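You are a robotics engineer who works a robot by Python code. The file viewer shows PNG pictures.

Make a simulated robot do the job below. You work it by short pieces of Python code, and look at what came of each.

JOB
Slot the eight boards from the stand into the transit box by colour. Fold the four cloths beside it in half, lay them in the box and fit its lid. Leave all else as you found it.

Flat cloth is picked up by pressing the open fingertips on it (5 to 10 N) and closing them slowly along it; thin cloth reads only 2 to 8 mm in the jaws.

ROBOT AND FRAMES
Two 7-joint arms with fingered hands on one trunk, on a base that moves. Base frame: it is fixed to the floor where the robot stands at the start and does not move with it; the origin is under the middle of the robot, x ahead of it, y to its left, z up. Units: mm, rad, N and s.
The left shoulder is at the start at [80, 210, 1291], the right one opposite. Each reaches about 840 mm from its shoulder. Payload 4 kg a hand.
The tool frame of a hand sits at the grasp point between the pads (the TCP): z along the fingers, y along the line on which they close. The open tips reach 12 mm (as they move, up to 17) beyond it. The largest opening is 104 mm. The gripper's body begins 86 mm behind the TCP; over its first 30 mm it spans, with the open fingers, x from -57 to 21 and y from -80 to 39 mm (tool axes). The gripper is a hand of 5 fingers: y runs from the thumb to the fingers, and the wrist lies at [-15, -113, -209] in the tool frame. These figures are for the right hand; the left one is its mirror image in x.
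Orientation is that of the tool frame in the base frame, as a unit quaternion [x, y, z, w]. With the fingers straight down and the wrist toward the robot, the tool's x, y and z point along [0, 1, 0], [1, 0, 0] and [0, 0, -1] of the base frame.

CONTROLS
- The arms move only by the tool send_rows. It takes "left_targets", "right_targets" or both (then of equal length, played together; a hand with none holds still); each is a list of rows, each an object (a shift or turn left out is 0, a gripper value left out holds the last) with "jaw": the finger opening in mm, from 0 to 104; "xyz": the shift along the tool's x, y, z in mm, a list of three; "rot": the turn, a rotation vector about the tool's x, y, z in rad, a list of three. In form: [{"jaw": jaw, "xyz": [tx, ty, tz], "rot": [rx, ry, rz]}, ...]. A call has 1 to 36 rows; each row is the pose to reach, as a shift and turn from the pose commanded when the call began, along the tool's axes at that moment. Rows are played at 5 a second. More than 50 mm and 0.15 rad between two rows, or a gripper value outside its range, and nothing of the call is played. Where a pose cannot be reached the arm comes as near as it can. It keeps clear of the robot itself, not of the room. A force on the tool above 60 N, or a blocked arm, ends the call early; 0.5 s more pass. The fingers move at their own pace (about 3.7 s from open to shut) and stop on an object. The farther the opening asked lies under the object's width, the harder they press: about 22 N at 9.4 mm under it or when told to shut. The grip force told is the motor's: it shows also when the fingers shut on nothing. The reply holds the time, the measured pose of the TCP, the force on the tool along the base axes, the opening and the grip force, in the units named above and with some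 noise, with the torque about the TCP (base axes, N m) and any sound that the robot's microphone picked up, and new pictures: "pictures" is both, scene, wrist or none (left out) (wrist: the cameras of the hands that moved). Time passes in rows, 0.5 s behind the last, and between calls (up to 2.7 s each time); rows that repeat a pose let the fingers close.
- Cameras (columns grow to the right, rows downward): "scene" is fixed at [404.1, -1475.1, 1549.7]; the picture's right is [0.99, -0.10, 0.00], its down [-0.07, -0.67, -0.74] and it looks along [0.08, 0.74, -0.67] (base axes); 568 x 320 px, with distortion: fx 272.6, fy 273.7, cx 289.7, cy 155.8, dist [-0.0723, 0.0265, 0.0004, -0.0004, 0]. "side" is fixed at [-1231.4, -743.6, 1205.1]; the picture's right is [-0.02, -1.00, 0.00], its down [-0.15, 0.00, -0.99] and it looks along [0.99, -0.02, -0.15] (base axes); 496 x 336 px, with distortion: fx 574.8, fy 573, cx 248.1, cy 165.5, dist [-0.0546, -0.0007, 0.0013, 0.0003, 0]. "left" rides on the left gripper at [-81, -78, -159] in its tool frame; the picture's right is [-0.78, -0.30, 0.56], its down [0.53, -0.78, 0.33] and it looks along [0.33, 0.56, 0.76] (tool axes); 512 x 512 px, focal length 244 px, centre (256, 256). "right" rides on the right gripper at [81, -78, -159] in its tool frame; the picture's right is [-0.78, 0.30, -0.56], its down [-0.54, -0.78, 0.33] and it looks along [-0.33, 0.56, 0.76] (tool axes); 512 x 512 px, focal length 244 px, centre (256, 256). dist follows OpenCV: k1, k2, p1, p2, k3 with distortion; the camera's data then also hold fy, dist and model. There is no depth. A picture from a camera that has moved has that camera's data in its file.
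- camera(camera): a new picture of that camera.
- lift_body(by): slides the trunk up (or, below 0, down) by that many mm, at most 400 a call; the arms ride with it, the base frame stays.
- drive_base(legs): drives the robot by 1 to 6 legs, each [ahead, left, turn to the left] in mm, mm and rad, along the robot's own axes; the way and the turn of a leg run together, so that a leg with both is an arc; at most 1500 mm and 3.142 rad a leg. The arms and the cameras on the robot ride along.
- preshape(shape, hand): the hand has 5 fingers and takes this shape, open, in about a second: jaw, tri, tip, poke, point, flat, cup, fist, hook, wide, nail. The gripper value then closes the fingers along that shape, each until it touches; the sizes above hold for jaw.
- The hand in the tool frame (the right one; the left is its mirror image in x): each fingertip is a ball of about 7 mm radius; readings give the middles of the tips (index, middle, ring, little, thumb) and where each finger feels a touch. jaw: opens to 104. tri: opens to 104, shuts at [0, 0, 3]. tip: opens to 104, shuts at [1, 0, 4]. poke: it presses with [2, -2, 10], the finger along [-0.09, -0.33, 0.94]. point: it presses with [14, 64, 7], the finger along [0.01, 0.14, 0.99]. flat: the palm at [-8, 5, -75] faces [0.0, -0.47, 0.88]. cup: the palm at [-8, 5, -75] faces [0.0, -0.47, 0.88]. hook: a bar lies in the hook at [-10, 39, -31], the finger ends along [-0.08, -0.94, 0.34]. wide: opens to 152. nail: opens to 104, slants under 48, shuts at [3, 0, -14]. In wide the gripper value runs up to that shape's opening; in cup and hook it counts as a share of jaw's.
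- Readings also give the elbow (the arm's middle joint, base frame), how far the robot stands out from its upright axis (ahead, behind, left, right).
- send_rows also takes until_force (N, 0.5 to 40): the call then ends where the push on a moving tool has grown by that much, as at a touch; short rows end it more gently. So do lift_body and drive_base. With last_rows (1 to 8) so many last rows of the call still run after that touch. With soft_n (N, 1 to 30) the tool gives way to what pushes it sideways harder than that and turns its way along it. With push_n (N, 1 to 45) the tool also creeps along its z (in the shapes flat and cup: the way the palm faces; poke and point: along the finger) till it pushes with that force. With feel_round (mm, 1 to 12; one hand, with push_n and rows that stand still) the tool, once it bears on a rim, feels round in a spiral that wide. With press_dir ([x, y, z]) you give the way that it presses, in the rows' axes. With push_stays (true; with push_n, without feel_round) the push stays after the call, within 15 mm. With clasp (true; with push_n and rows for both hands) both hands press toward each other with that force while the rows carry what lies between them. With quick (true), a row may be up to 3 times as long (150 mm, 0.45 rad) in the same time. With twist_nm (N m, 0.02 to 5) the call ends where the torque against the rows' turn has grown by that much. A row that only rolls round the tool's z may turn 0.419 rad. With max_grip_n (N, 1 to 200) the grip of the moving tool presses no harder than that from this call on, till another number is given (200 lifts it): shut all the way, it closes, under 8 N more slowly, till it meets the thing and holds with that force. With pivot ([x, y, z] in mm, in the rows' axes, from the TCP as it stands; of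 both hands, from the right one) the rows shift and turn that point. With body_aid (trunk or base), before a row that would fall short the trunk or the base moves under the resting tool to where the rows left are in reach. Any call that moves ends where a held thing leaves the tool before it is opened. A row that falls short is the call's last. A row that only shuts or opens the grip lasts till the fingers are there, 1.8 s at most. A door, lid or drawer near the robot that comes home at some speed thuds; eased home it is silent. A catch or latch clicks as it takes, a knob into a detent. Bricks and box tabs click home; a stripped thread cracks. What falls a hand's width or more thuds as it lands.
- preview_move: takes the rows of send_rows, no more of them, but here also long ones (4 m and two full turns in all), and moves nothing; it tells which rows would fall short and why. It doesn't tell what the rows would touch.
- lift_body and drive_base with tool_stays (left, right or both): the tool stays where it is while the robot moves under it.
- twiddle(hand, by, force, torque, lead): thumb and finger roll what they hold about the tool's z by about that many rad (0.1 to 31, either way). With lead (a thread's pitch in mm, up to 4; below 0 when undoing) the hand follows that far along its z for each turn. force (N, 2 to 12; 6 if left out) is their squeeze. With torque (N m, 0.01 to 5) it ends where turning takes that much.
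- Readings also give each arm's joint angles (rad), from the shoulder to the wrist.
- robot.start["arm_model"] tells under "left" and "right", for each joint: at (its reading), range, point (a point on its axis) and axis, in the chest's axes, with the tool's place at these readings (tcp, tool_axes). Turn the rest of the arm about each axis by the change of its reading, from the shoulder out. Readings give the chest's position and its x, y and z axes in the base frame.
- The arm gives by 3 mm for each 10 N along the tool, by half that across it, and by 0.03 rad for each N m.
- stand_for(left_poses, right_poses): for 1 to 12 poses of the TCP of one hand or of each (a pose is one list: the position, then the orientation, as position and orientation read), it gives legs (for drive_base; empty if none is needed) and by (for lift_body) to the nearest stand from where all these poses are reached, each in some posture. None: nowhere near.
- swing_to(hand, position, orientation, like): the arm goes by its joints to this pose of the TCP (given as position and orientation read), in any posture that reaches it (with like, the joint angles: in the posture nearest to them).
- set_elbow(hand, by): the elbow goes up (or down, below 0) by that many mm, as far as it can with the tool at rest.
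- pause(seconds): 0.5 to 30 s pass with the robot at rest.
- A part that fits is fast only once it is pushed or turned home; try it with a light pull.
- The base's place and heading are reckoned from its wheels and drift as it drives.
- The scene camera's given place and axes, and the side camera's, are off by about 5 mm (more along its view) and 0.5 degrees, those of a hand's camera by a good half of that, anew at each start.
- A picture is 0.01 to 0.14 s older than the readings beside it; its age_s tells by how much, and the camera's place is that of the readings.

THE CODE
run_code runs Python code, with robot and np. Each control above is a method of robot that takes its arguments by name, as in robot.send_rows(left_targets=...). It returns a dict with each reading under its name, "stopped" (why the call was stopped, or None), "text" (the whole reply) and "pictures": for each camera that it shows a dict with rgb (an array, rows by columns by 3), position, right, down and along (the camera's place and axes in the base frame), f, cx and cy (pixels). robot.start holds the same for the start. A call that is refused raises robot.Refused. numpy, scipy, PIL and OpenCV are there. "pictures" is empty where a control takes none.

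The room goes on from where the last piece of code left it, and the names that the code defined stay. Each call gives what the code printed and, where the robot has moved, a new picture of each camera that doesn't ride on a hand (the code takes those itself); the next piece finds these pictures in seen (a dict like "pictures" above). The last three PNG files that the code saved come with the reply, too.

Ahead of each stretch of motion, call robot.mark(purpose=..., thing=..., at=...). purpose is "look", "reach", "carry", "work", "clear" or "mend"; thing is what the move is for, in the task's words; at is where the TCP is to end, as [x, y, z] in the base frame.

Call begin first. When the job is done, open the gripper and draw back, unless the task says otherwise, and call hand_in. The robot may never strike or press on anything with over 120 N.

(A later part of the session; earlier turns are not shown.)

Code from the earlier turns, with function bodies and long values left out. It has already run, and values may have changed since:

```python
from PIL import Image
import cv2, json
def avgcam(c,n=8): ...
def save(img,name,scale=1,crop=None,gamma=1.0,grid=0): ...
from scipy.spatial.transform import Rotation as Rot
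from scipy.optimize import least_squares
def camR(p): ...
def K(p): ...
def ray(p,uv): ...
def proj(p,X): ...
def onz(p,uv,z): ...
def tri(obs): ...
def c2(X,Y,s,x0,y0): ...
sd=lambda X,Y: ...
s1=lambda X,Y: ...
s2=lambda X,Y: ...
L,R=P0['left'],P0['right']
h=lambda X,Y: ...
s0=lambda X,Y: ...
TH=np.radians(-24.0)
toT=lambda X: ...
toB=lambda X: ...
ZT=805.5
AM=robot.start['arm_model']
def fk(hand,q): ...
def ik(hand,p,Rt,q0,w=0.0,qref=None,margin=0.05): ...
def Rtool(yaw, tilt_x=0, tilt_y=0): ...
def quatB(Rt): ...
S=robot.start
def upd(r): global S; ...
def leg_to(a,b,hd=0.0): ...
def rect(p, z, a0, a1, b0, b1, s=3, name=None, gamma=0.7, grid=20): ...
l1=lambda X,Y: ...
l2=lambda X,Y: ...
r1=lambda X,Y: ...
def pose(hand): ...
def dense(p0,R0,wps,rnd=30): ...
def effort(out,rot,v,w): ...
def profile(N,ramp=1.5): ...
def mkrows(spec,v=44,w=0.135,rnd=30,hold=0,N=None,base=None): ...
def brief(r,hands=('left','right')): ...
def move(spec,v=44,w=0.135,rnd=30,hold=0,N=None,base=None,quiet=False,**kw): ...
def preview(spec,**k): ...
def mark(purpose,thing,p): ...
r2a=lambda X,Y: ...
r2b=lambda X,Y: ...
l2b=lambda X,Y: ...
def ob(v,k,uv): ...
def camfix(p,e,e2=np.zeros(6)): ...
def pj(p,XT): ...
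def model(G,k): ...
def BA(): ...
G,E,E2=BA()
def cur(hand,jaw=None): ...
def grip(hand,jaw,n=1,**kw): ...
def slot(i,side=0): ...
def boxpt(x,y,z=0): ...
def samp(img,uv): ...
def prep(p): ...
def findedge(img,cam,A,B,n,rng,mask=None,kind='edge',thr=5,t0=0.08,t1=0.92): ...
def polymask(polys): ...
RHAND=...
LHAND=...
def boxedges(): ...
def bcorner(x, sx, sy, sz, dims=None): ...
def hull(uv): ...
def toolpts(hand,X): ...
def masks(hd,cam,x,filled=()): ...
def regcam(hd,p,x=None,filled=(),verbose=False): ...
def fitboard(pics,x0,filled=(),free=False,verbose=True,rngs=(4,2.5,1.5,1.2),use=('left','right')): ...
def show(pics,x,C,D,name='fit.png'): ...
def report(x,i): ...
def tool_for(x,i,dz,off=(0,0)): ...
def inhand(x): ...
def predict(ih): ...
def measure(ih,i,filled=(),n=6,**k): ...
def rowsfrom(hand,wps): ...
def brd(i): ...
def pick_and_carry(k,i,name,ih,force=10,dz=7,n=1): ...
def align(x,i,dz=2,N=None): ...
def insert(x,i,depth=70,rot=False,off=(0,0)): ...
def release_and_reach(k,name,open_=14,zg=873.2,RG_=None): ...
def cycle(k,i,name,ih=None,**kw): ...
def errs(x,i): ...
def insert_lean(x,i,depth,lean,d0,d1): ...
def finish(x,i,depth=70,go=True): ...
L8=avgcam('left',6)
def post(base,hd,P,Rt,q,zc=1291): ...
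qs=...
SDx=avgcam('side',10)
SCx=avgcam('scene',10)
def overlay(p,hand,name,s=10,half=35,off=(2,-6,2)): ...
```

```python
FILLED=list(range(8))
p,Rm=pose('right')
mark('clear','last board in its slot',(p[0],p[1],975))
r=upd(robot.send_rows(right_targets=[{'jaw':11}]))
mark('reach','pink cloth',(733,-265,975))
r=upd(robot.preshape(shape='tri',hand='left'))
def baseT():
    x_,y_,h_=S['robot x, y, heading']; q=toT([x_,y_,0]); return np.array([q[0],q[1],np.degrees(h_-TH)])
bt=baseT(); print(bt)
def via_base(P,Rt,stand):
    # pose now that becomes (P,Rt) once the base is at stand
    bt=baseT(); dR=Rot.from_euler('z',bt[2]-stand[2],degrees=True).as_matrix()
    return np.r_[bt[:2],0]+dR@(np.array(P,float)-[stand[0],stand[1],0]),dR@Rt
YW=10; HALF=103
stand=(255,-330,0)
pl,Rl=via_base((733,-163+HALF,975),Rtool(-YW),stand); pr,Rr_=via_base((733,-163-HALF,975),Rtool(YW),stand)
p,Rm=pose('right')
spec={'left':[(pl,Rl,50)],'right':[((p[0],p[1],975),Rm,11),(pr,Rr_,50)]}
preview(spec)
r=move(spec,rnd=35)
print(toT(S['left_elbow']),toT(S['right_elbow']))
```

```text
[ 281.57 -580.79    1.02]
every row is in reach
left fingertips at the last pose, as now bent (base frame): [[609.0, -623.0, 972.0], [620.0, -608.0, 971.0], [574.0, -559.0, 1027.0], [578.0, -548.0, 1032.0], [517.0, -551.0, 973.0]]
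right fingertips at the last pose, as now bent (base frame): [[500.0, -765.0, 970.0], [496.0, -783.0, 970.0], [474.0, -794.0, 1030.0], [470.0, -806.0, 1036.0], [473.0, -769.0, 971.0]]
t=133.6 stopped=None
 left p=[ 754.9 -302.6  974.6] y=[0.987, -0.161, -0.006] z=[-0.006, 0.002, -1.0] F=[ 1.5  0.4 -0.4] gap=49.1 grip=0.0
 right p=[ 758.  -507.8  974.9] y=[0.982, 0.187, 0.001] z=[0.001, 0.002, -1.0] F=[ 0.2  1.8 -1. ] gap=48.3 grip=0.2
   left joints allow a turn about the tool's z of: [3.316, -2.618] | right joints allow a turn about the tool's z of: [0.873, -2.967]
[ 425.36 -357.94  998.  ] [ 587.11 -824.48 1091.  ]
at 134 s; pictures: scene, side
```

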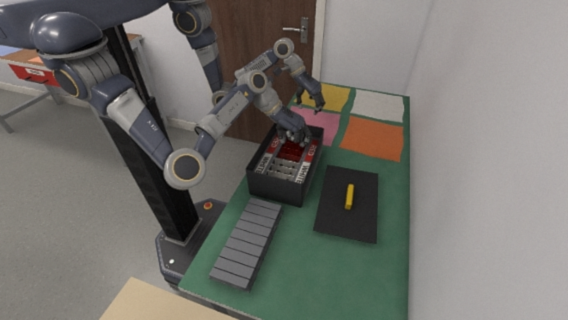

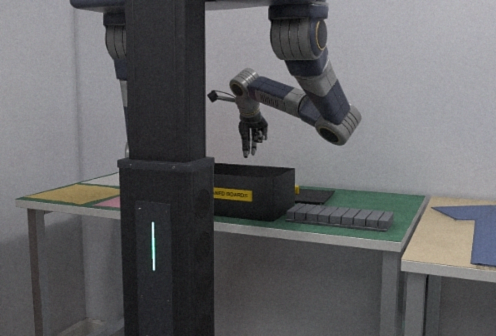

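```python
Lx=avgcam('left',4);Rx=avgcam('right',4)
save(np.hstack([Lx['rgb'],Rx['rgb']]),'a.png',1.5,None,0.7)
r=upd(robot.drive_base(legs=[leg_to(255,-330)])); brief(r); print(baseT())
Lp=avgcam('left',6);Rp=avgcam('right',6)
save(np.hstack([Lp['rgb'],Rp['rgb']]),'b.png',1.5,None,0.7)
ZC=803.5
Image.fromarray(np.hstack([rect(camfix(Lp,E['left']),ZC,580,900,-360,0,2,None,0.7,50),rect(camfix(Rp,E['right']),ZC,580,900,-360,0,2,None,0.7,50)])).save('c.png')
```

```text
t=136.0 stopped=None
 left p=[736.4 -63.1 974.6] y=[0.983, -0.183, -0.004] z=[-0.004, 0.001, -1.0] F=[-0.4 -0.3 -0.1] gap=49.1 grip=0.1
 right p=[ 735.4 -268.5  974.6] y=[0.986, 0.167, 0.0] z=[0.001, -0.003, -1.0] F=[-0.9 -0.5 -2.1] gap=48.3 grip=0.0
[ 255.05 -330.43   -0.41]
at 136 s; pictures: scene, side, a.png, b.png, c.png
```

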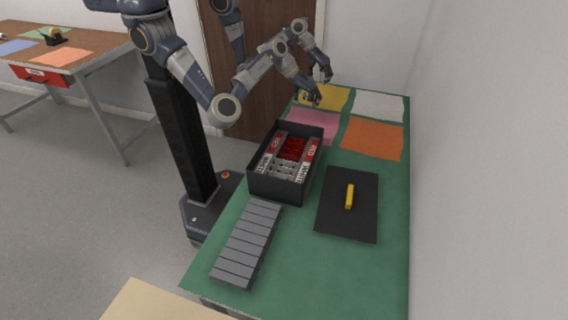

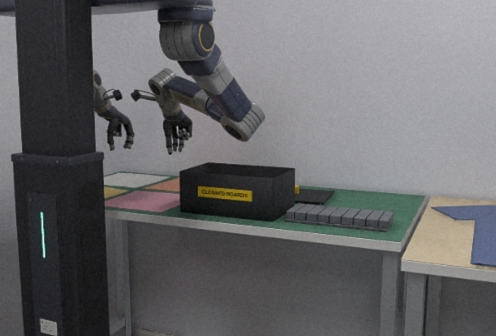

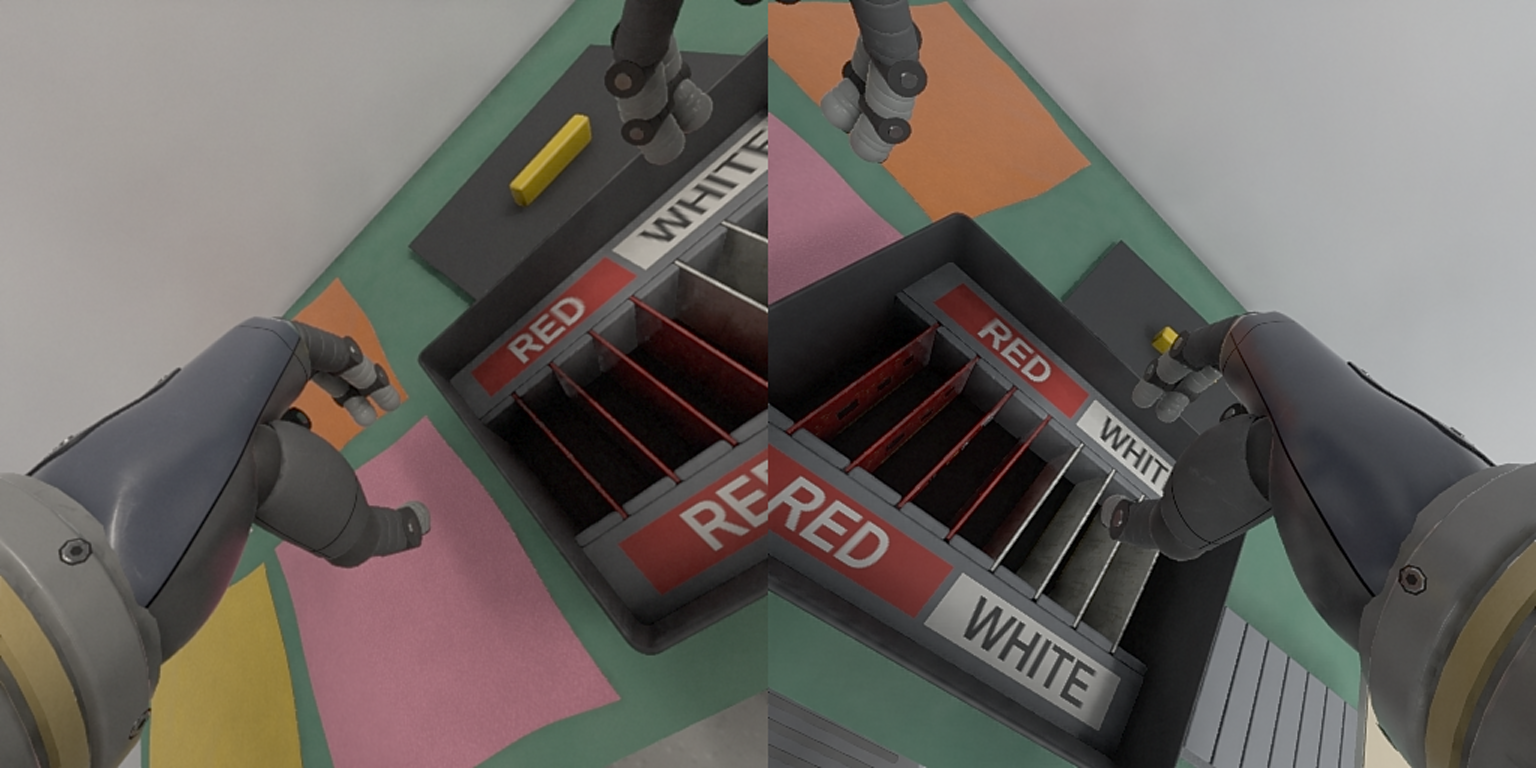

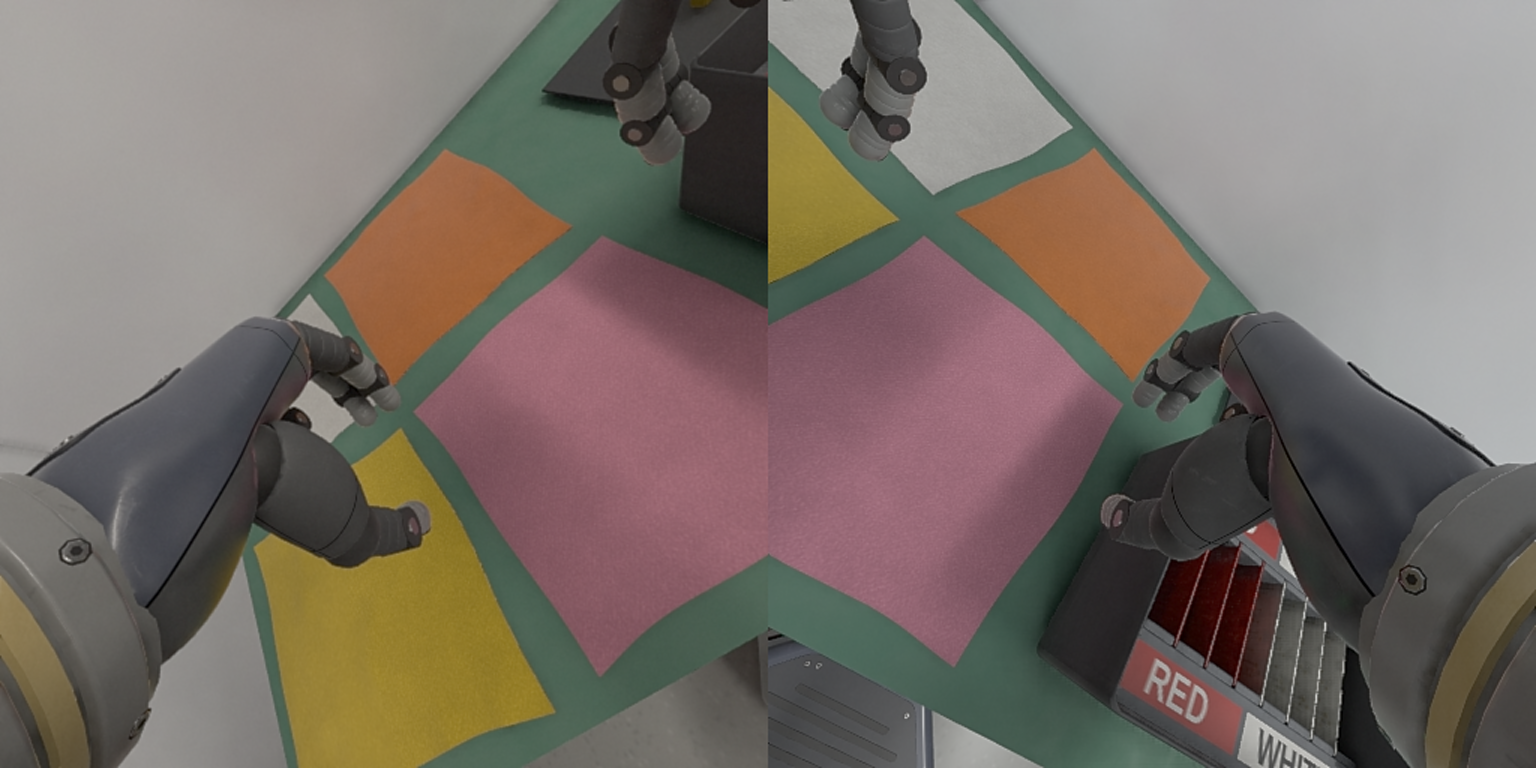

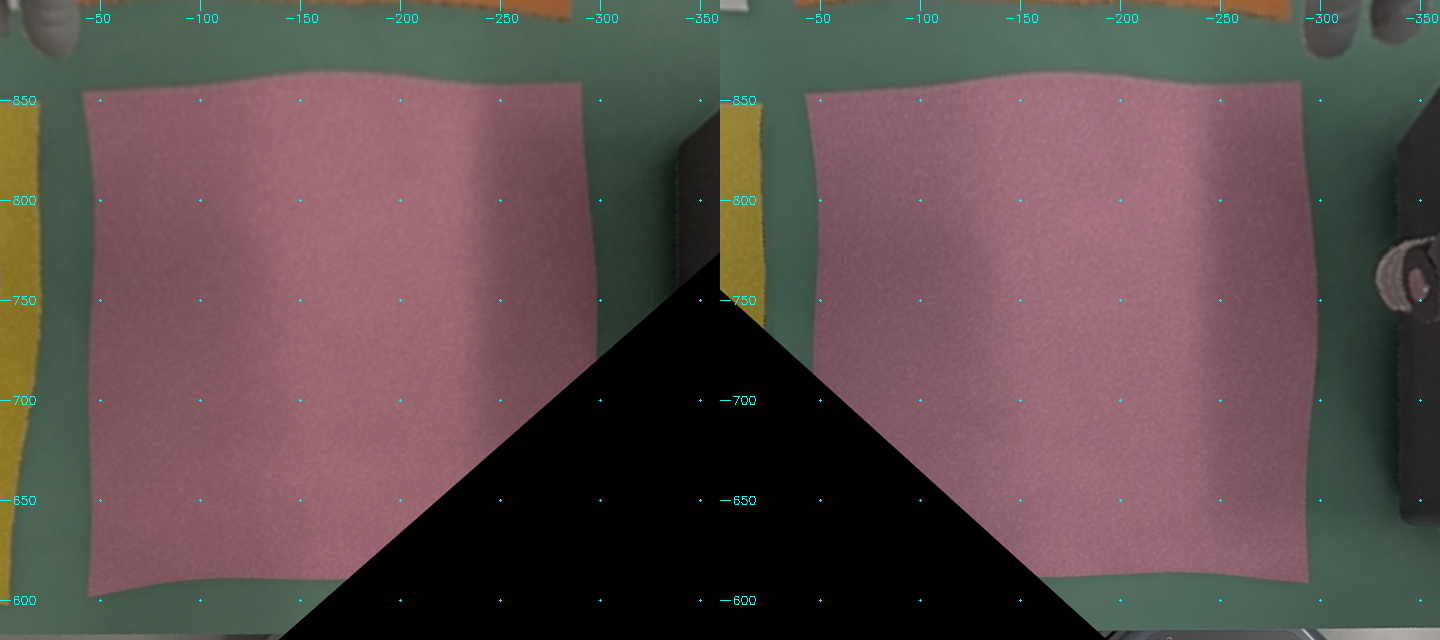

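```python
gl,gr=np.array([730,-64.]),np.array([734.7,-269.])
ang=np.degrees(np.arctan2(-(gl-gr)[0],(gl-gr)[1])); print(ang)
mark('reach','pink cloth',(gr[0],gr[1],814))
r=move({'left':[((gl[0],gl[1],900),Rtool(ang-YW)),((gl[0],gl[1],820),None)],'right':[((gr[0],gr[1],940),Rtool(ang+YW)),((gr[0],gr[1],820),None)]},v=36)
if not r['stopped']:
    r=upd(robot.send_rows(left_targets=[{}]*5,right_targets=[{}]*5,push_n=6)); brief(r)
    print(S['left_fingertips'],S['right_fingertips'])
def two(name='a.png',n=3,s=1.5):
    global Lx,Rx
    Lx=avgcam('left',n);Rx=avgcam('right',n)
    save(np.hstack([Lx['rgb'],Rx['rgb']]),name,s,None,0.7)
two()
```

```text
1.3133804653870662
t=138.2 stopped=None
 left p=[729.9 -65.5 820.6] y=[0.988, -0.152, -0.006] z=[-0.006, 0.002, -1.0] F=[-0.5  1.1  2.5] gap=49.3 grip=0.0
 right p=[ 735.2 -268.3  820.2] y=[0.98, 0.199, -0.001] z=[-0.001, -0.002, -1.0] F=[ 1.4 -0.2  0.2] gap=48.3 grip=0.1
   left joints allow a turn about the tool's z of: [2.793, -3.316] | right joints allow a turn about the tool's z of: [1.745, -2.269]
t=139.6 stopped=None
 left p=[729.7 -65.  814.8] y=[0.988, -0.152, -0.004] z=[-0.003, 0.002, -1.0] F=[ 0.5 -0.6  0.3] gap=49.3 grip=0.0
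 right p=[ 734.9 -268.5  812.6] y=[0.98, 0.198, -0.001] z=[-0.001, -0.002, -1.0] F=[ 0.3 -0.5  3.6] gap=48.5 grip=0.0
   left joints allow a turn about the tool's z of: [2.793, -3.316] | right joints allow a turn about the tool's z of: [1.571, -2.094]
[[-9.5, 31.9, 4.3], [9.7, 31.8, 3.9], [24.6, -7.6, -54.4], [37.3, -8.1, -61.5], [-0.3, -33.2, 3.1]] [[8.3, 31.9, 3.7], [-9.2, 31.8, 4.1], [-25.0, -6.6, -56.3], [-36.6, -8.2, -62.0], [-0.2, -33.6, 2.5]]
at 140 s; pictures: scene, side, a.png
```

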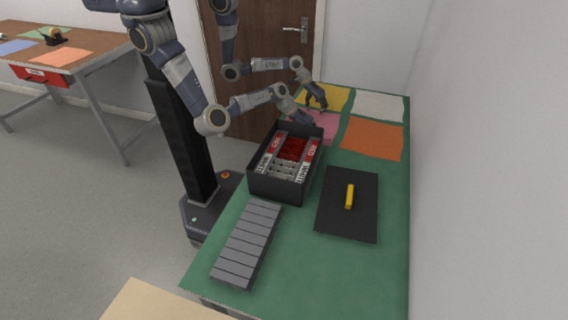

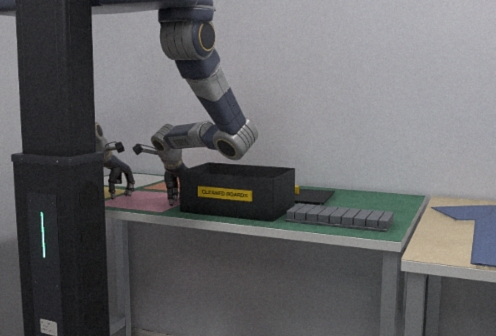

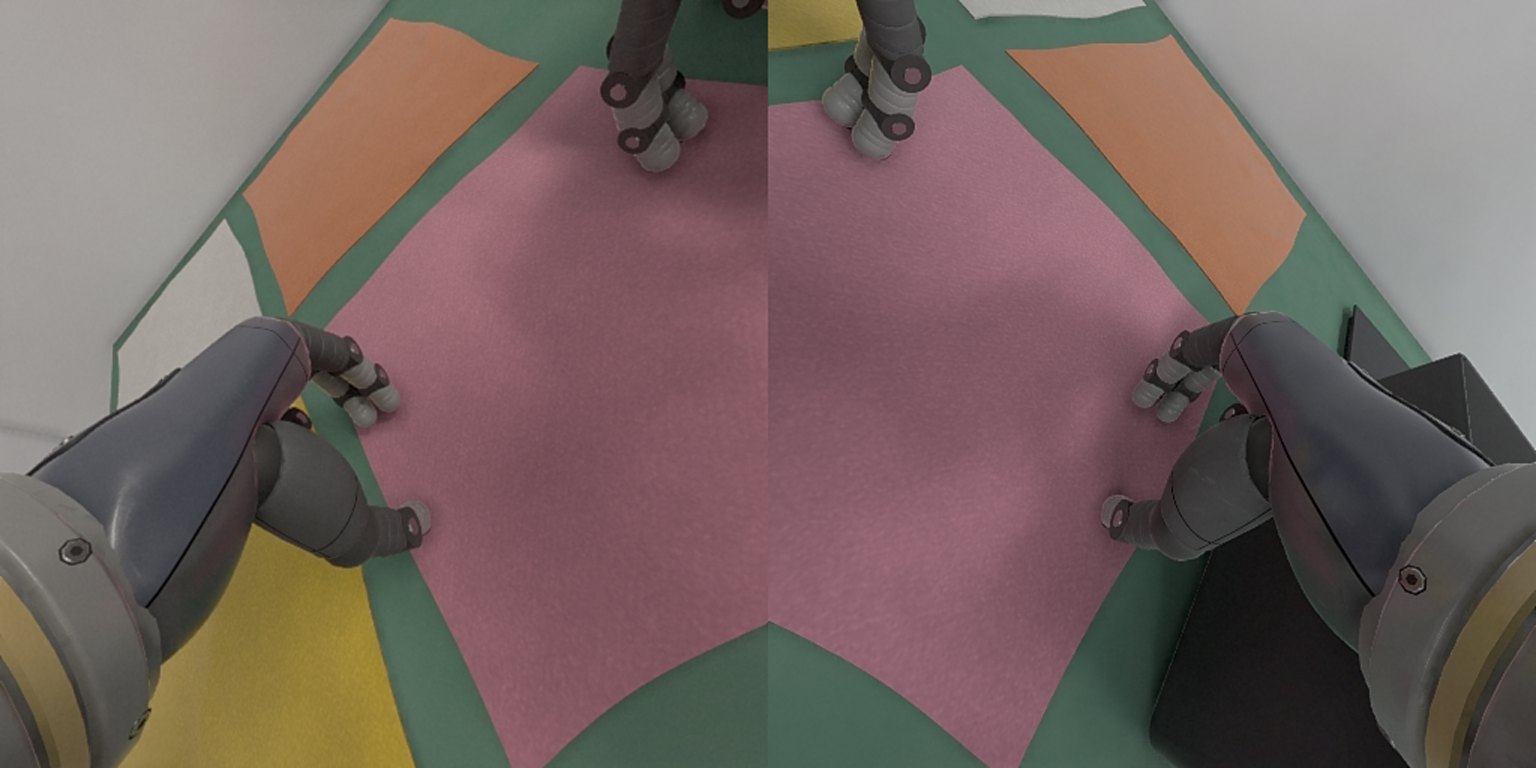

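```python
mark('work','pink cloth',(gr[0],gr[1],812))
t_=[-0.017,0,0]
rows=[{'rot':t_}]*5+[{'rot':t_,'jaw':float(j)} for j in np.linspace(45,0,10)]+[{'rot':t_,'jaw':0}]*3
r=upd(robot.send_rows(left_targets=rows,right_targets=rows,push_n=7,max_grip_n=14)); brief(r)
print(S['left_fingertips'],S['right_fingertips'])
two()
Image.fromarray(np.hstack([rect(camfix(Lx,E['left']),ZC,580,900,-360,0,2,None,0.7,50),rect(camfix(Rx,E['right']),ZC,580,900,-360,0,2,None,0.7,50)])).save('c.png')
```

```text
t=146.0 stopped=None
 left p=[733.2 -65.1 811.1] y=[0.988, -0.15, 0.03] z=[0.03, -0.003, -1.0] F=[2.6 1.8 7.6] gap=11.1 grip=14.1
 right p=[ 737.6 -268.4  811.4] y=[0.98, 0.196, 0.027] z=[0.025, 0.009, -1.0] F=[1.8 0.5 6.5] gap=9.2 grip=13.5
   left joints allow a turn about the tool's z of: [2.793, -3.316] | right joints allow a turn about the tool's z of: [1.571, -0.873]
[[-9.4, 13.4, 3.1], [9.2, 10.3, 1.6], [25.3, -4.0, -64.8], [37.3, -5.8, -70.0], [-1.8, -2.8, -0.2]] [[8.4, 10.7, 2.6], [-8.7, 8.4, 2.3], [-26.5, -3.7, -65.6], [-37.1, -5.4, -69.3], [2.4, -2.2, 0.3]]
at 146 s; pictures: scene, side, a.png, c.png
```

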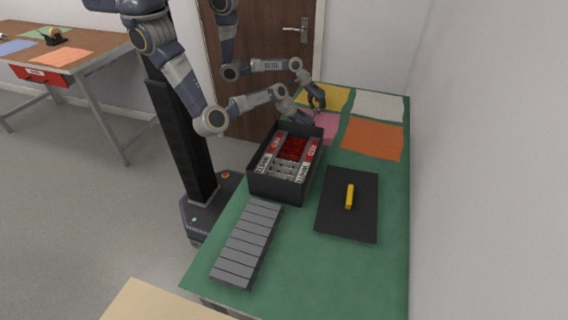

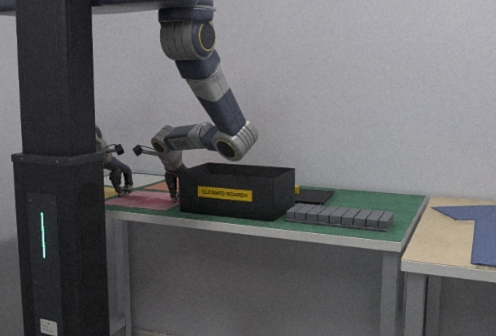

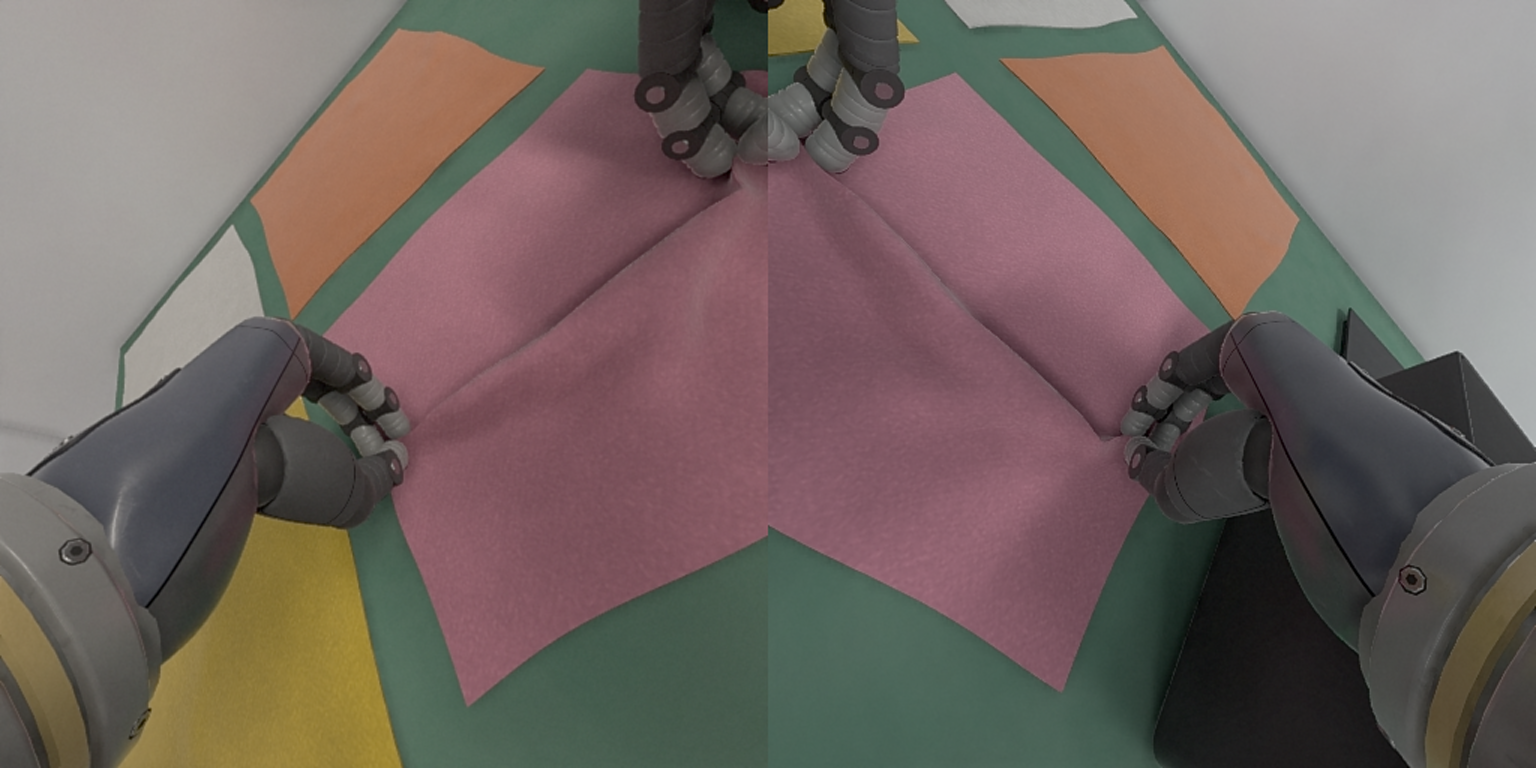

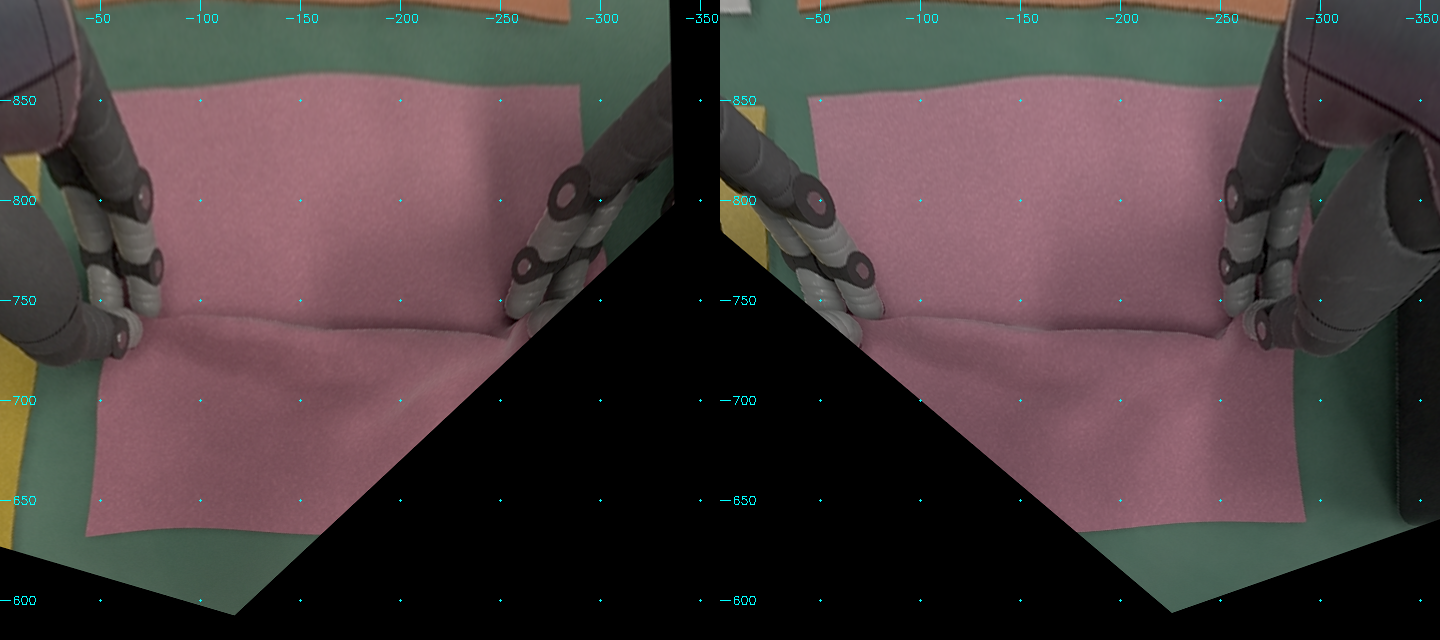

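```python
pl,Rl=pose('left');pr,Rr_=pose('right')
def Rc(sg,tilt,ang=0,yw=None):
    # hand turned in by yw, then leaned about the cloth's fold line
    return Rot.from_euler('z',ang,degrees=True).as_matrix()@Rot.from_euler('y',-tilt,degrees=True).as_matrix()@Rtool(-sg*(YW if yw is None else yw))
print(Rc(1,20)[:,2])
mark('work','pink cloth',(750,-268,1075))
spec={'left':[((pl[0],pl[1],850),Rl),((pl[0],pl[1],940),Rc(1,2,ang)),((750,-65,1075),Rc(1,15))],'right':[((pr[0],pr[1],850),Rr_),((pr[0],pr[1],940),Rc(-1,2,ang)),((750,-268,1075),Rc(-1,15))]}
r=move(spec,v=24)
print(S['left_fingertips'],S['right_fingertips'])
two()
Sd=avgcam('side',5);Sc=avgcam('scene',5)
save(Sd['rgb'],'b.png',6,(70,70,230,220),0.7); save(Sc['rgb'],'c.png',7,(260,30,380,150),0.7)
```

```text
[ 0.34  0.   -0.94]
t=149.5 stopped=None
 left p=[ 750.7  -65.3 1069.8] y=[0.954, -0.177, 0.242] z=[0.245, -0.006, -0.969] F=[0.6 0.6 2.9] gap=9.9 grip=13.9
 right p=[ 749.4 -267.1 1070.6] y=[0.954, 0.17, 0.246] z=[0.25, -0.003, -0.968] F=[-0.6 -0.5 -2.6] gap=4.1 grip=14.0
   left joints allow a turn about the tool's z of: [3.491, -2.269] | right joints allow a turn about the tool's z of: [0.698, -3.84]
[[-8.2, 11.7, 3.7], [9.2, 10.3, 1.6], [25.3, -4.0, -64.8], [37.3, -5.8, -70.0], [-2.1, -2.0, 0.1]] [[8.9, 7.0, 2.5], [-9.3, 7.3, 2.0], [-26.5, -3.7, -65.6], [-37.1, -5.4, -69.3], [0.5, -1.9, 0.6]]
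at 152 s; pictures: scene, side, a.png, b.png, c.png
```

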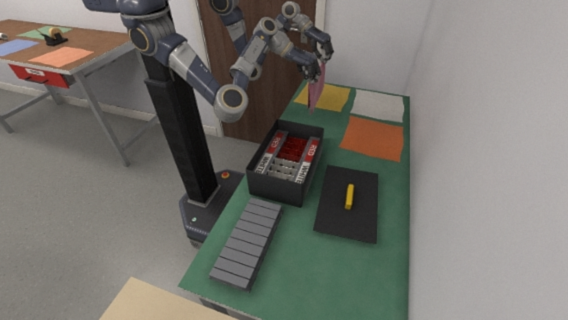

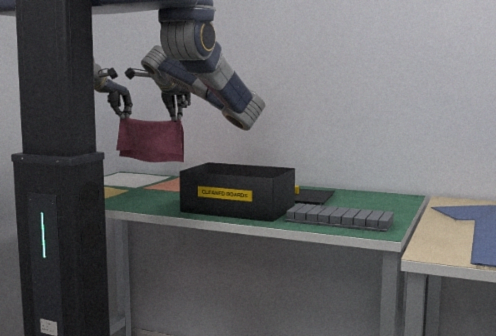

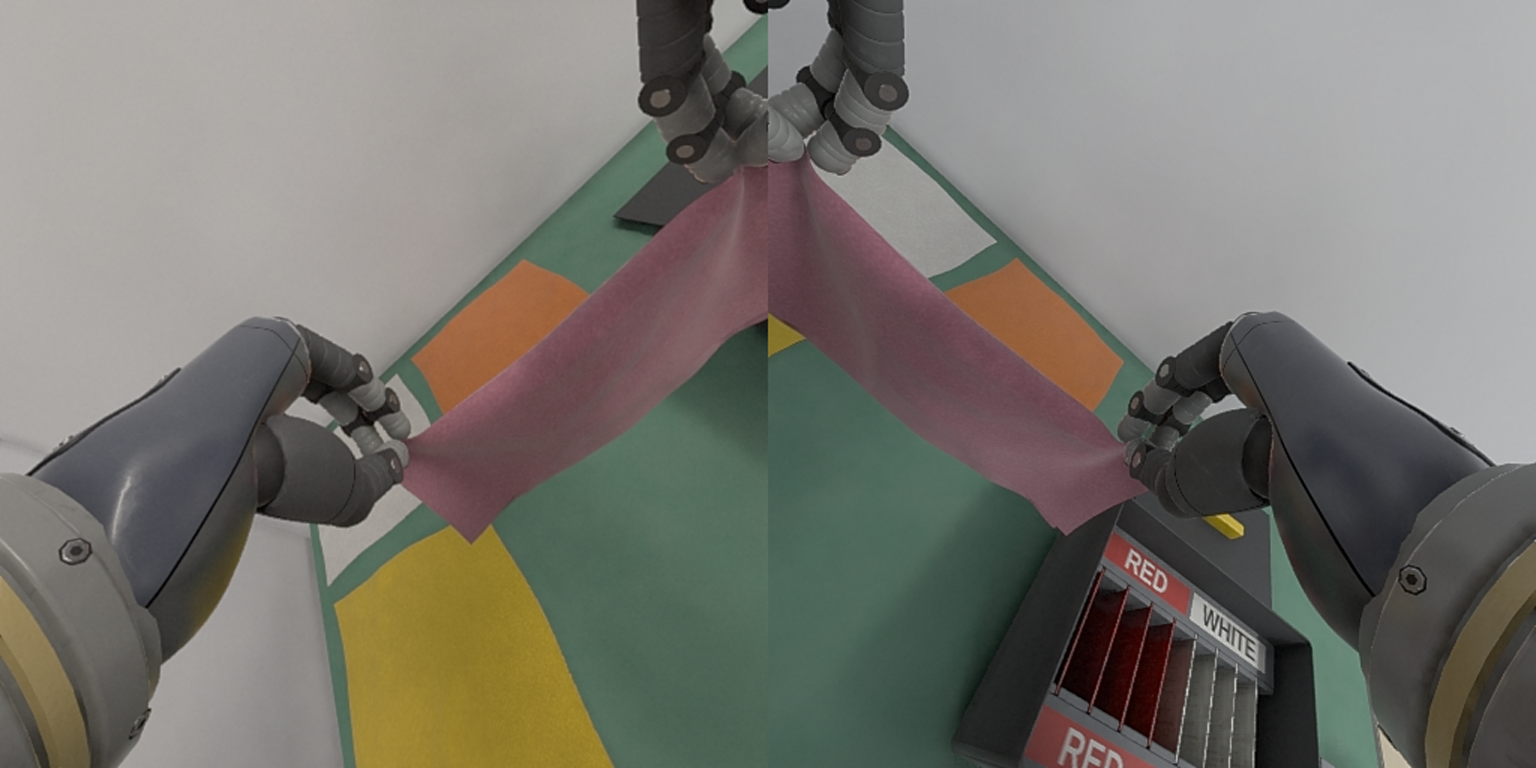

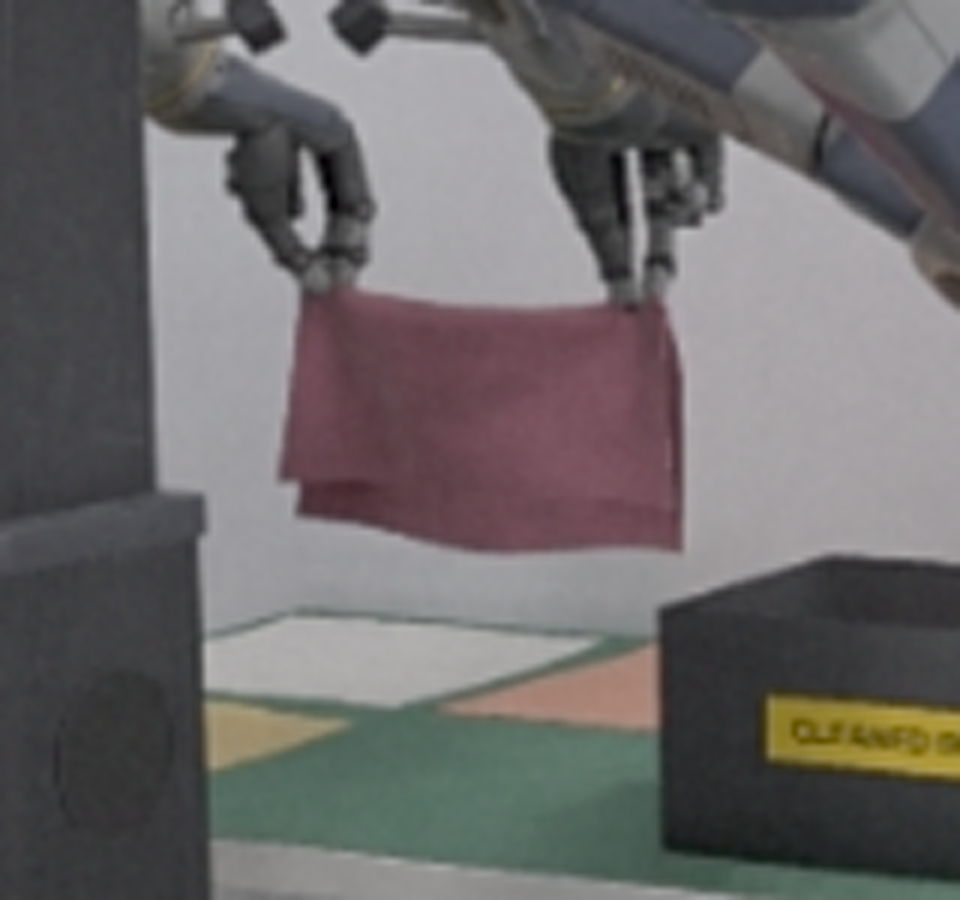

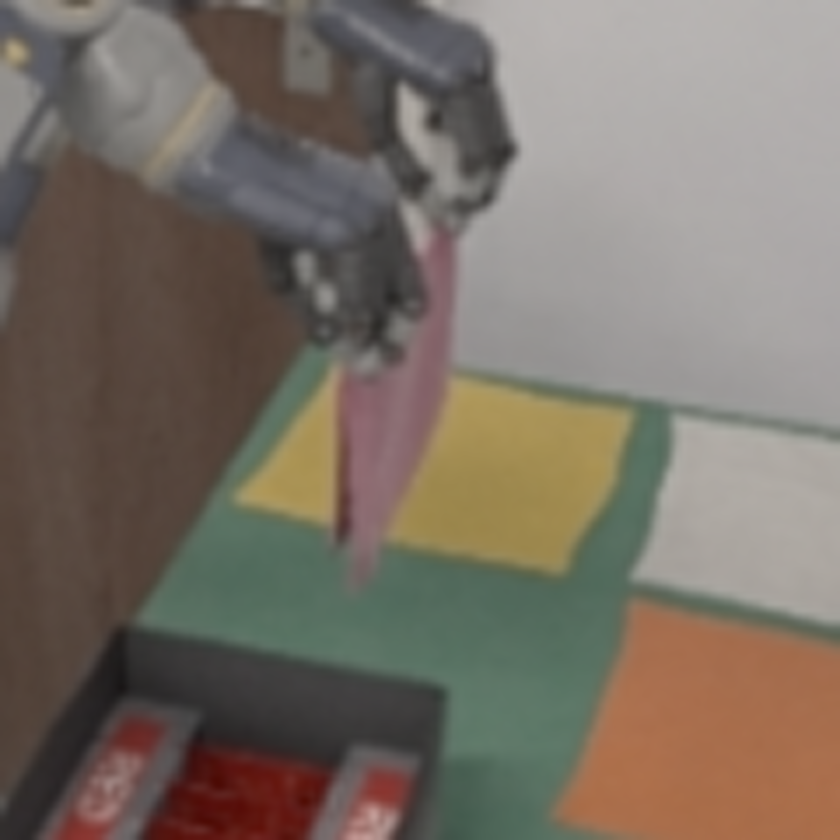

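```python
GB0=dict(G)
def regbox(views,rngs=(6,3,1.5)):
    for rng in rngs:
        D=[]
        for hd,p in views:
            cam=camfix(p,E[hd]); img=prep(p); m=polymask([RHAND if hd=='right' else LHAND])
            for j,(A,B,n,kind) in enumerate(boxedges()):
                F=findedge(img,cam,A,B,n,rng,m,kind,thr=25)
                if F: D.append((cam,j,np.array([q[0] for q in F])[:,None],np.array([q[1] for q in F]),np.array([q[2] for q in F])))
        g0=np.array([G['a0'],G['b0'],G['yaw']])
        def f(v):
            G['a0'],G['b0'],G['yaw']=v; Ls=boxedges()
            return np.concatenate([((pj(cam,Ls[j][0]+(Ls[j][1]-Ls[j][0])*t)-U)*Nn).sum(1)/0.4 for cam,j,t,U,Nn in D])
        s=least_squares(f,g0,loss='cauchy',x_scale=[1,1,.01]); f(s.x)
    print('box',s.x[:2],np.degrees(s.x[2]),len(s.fun),np.median(abs(s.fun))*0.4)
regbox([('right',Rx)])
rect(camfix(Rx,E['right']),928,600,860,-660,-300,3,'a.png',0.6,20)
save(Rx['rgb'],'b.png',4,(0,90,270,380),0.7)
```

```text
box [ 734.28 -493.38] 2.203111276494629 65 0.45855353527064424
at 152 s; pictures: a.png, b.png
```

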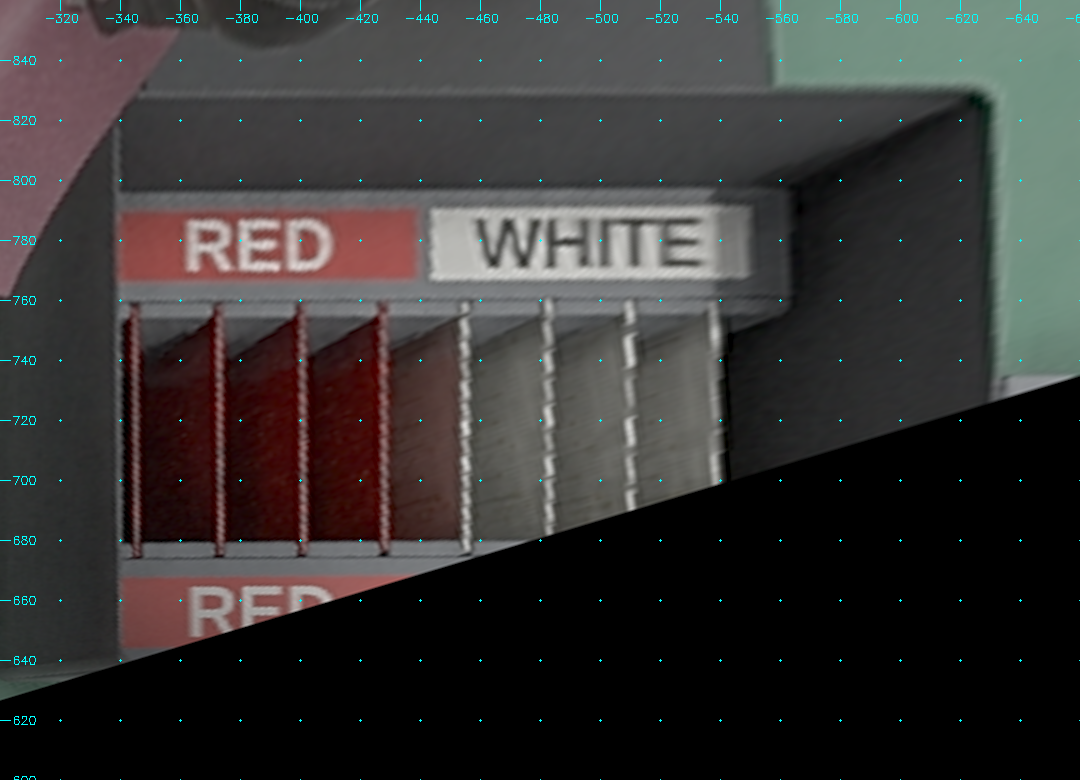

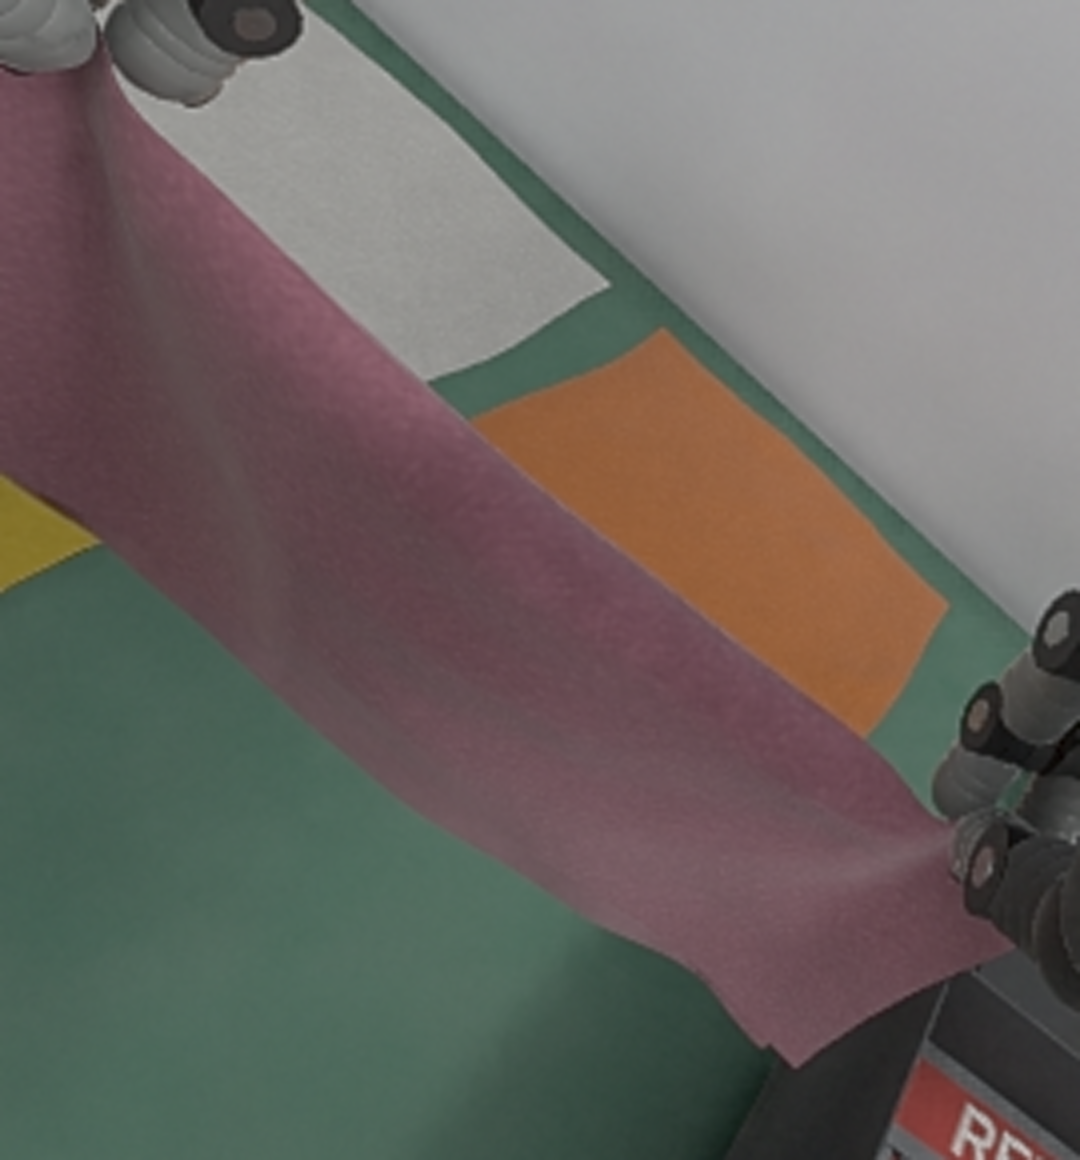

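```python
G.update(GB0)
def both(a,z,tilt,bc,half=101.5,ang=0,jaw=None):
    d=Rot.from_euler('z',ang,degrees=True).apply([0,half,0])
    return (np.array([a,bc,z])+d,Rc(1,tilt,ang),jaw),(np.array([a,bc,z])-d,Rc(-1,tilt,ang),jaw)
def spec2(lst):
    return {'left':[w[0] for w in lst],'right':[w[1] for w in lst]}
BC=-482
mark('carry','pink cloth',(766,BC-101,902))
spec=spec2([both(735,1100,15,-230),both(680,1100,15,BC),both(676,1045,15,BC),both(660,1016,15,BC),both(676,991,15,BC)])
preview(spec,v=30)
r=move(spec,v=28,rnd=[30,30,10,6,0]); print(toT(S['left_elbow']),toT(S['right_elbow']))
two(); Sc=avgcam('scene',5); save(Sc['rgb'],'c.png',7,(225,70,345,210),0.7)
```

```text
every row is in reach
left fingertips at the last pose, as now bent (base frame): [[469.0, -637.0, 988.0], [477.0, -621.0, 990.0], [458.0, -593.0, 1052.0], [462.0, -581.0, 1057.0], [461.0, -624.0, 988.0]]
right fingertips at the last pose, as now bent (base frame): [[390.0, -802.0, 990.0], [386.0, -820.0, 991.0], [355.0, -826.0, 1055.0], [350.0, -836.0, 1059.0], [379.0, -808.0, 991.0]]
t=156.8 stopped=None
 left p=[ 676.3 -381.4  988.6] y=[0.953, -0.171, 0.251] z=[0.255, 0.005, -0.967] F=[-1.1  0.7  1. ] gap=9.9 grip=14.3
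 right p=[ 677.4 -584.3  991.4] y=[0.95, 0.178, 0.256] z=[0.261, -0.003, -0.965] F=[-0.3 -0.1 -1.7] gap=4.1 grip=13.9
   left joints allow a turn about the tool's z of: [4.363, -2.967] | right joints allow a turn about the tool's z of: [1.745, -0.524]
[ 381.96 -137.53  995.  ] [ 262.05 -765.6  1105.  ]
at 158 s; pictures: scene, side, a.png, c.png
```

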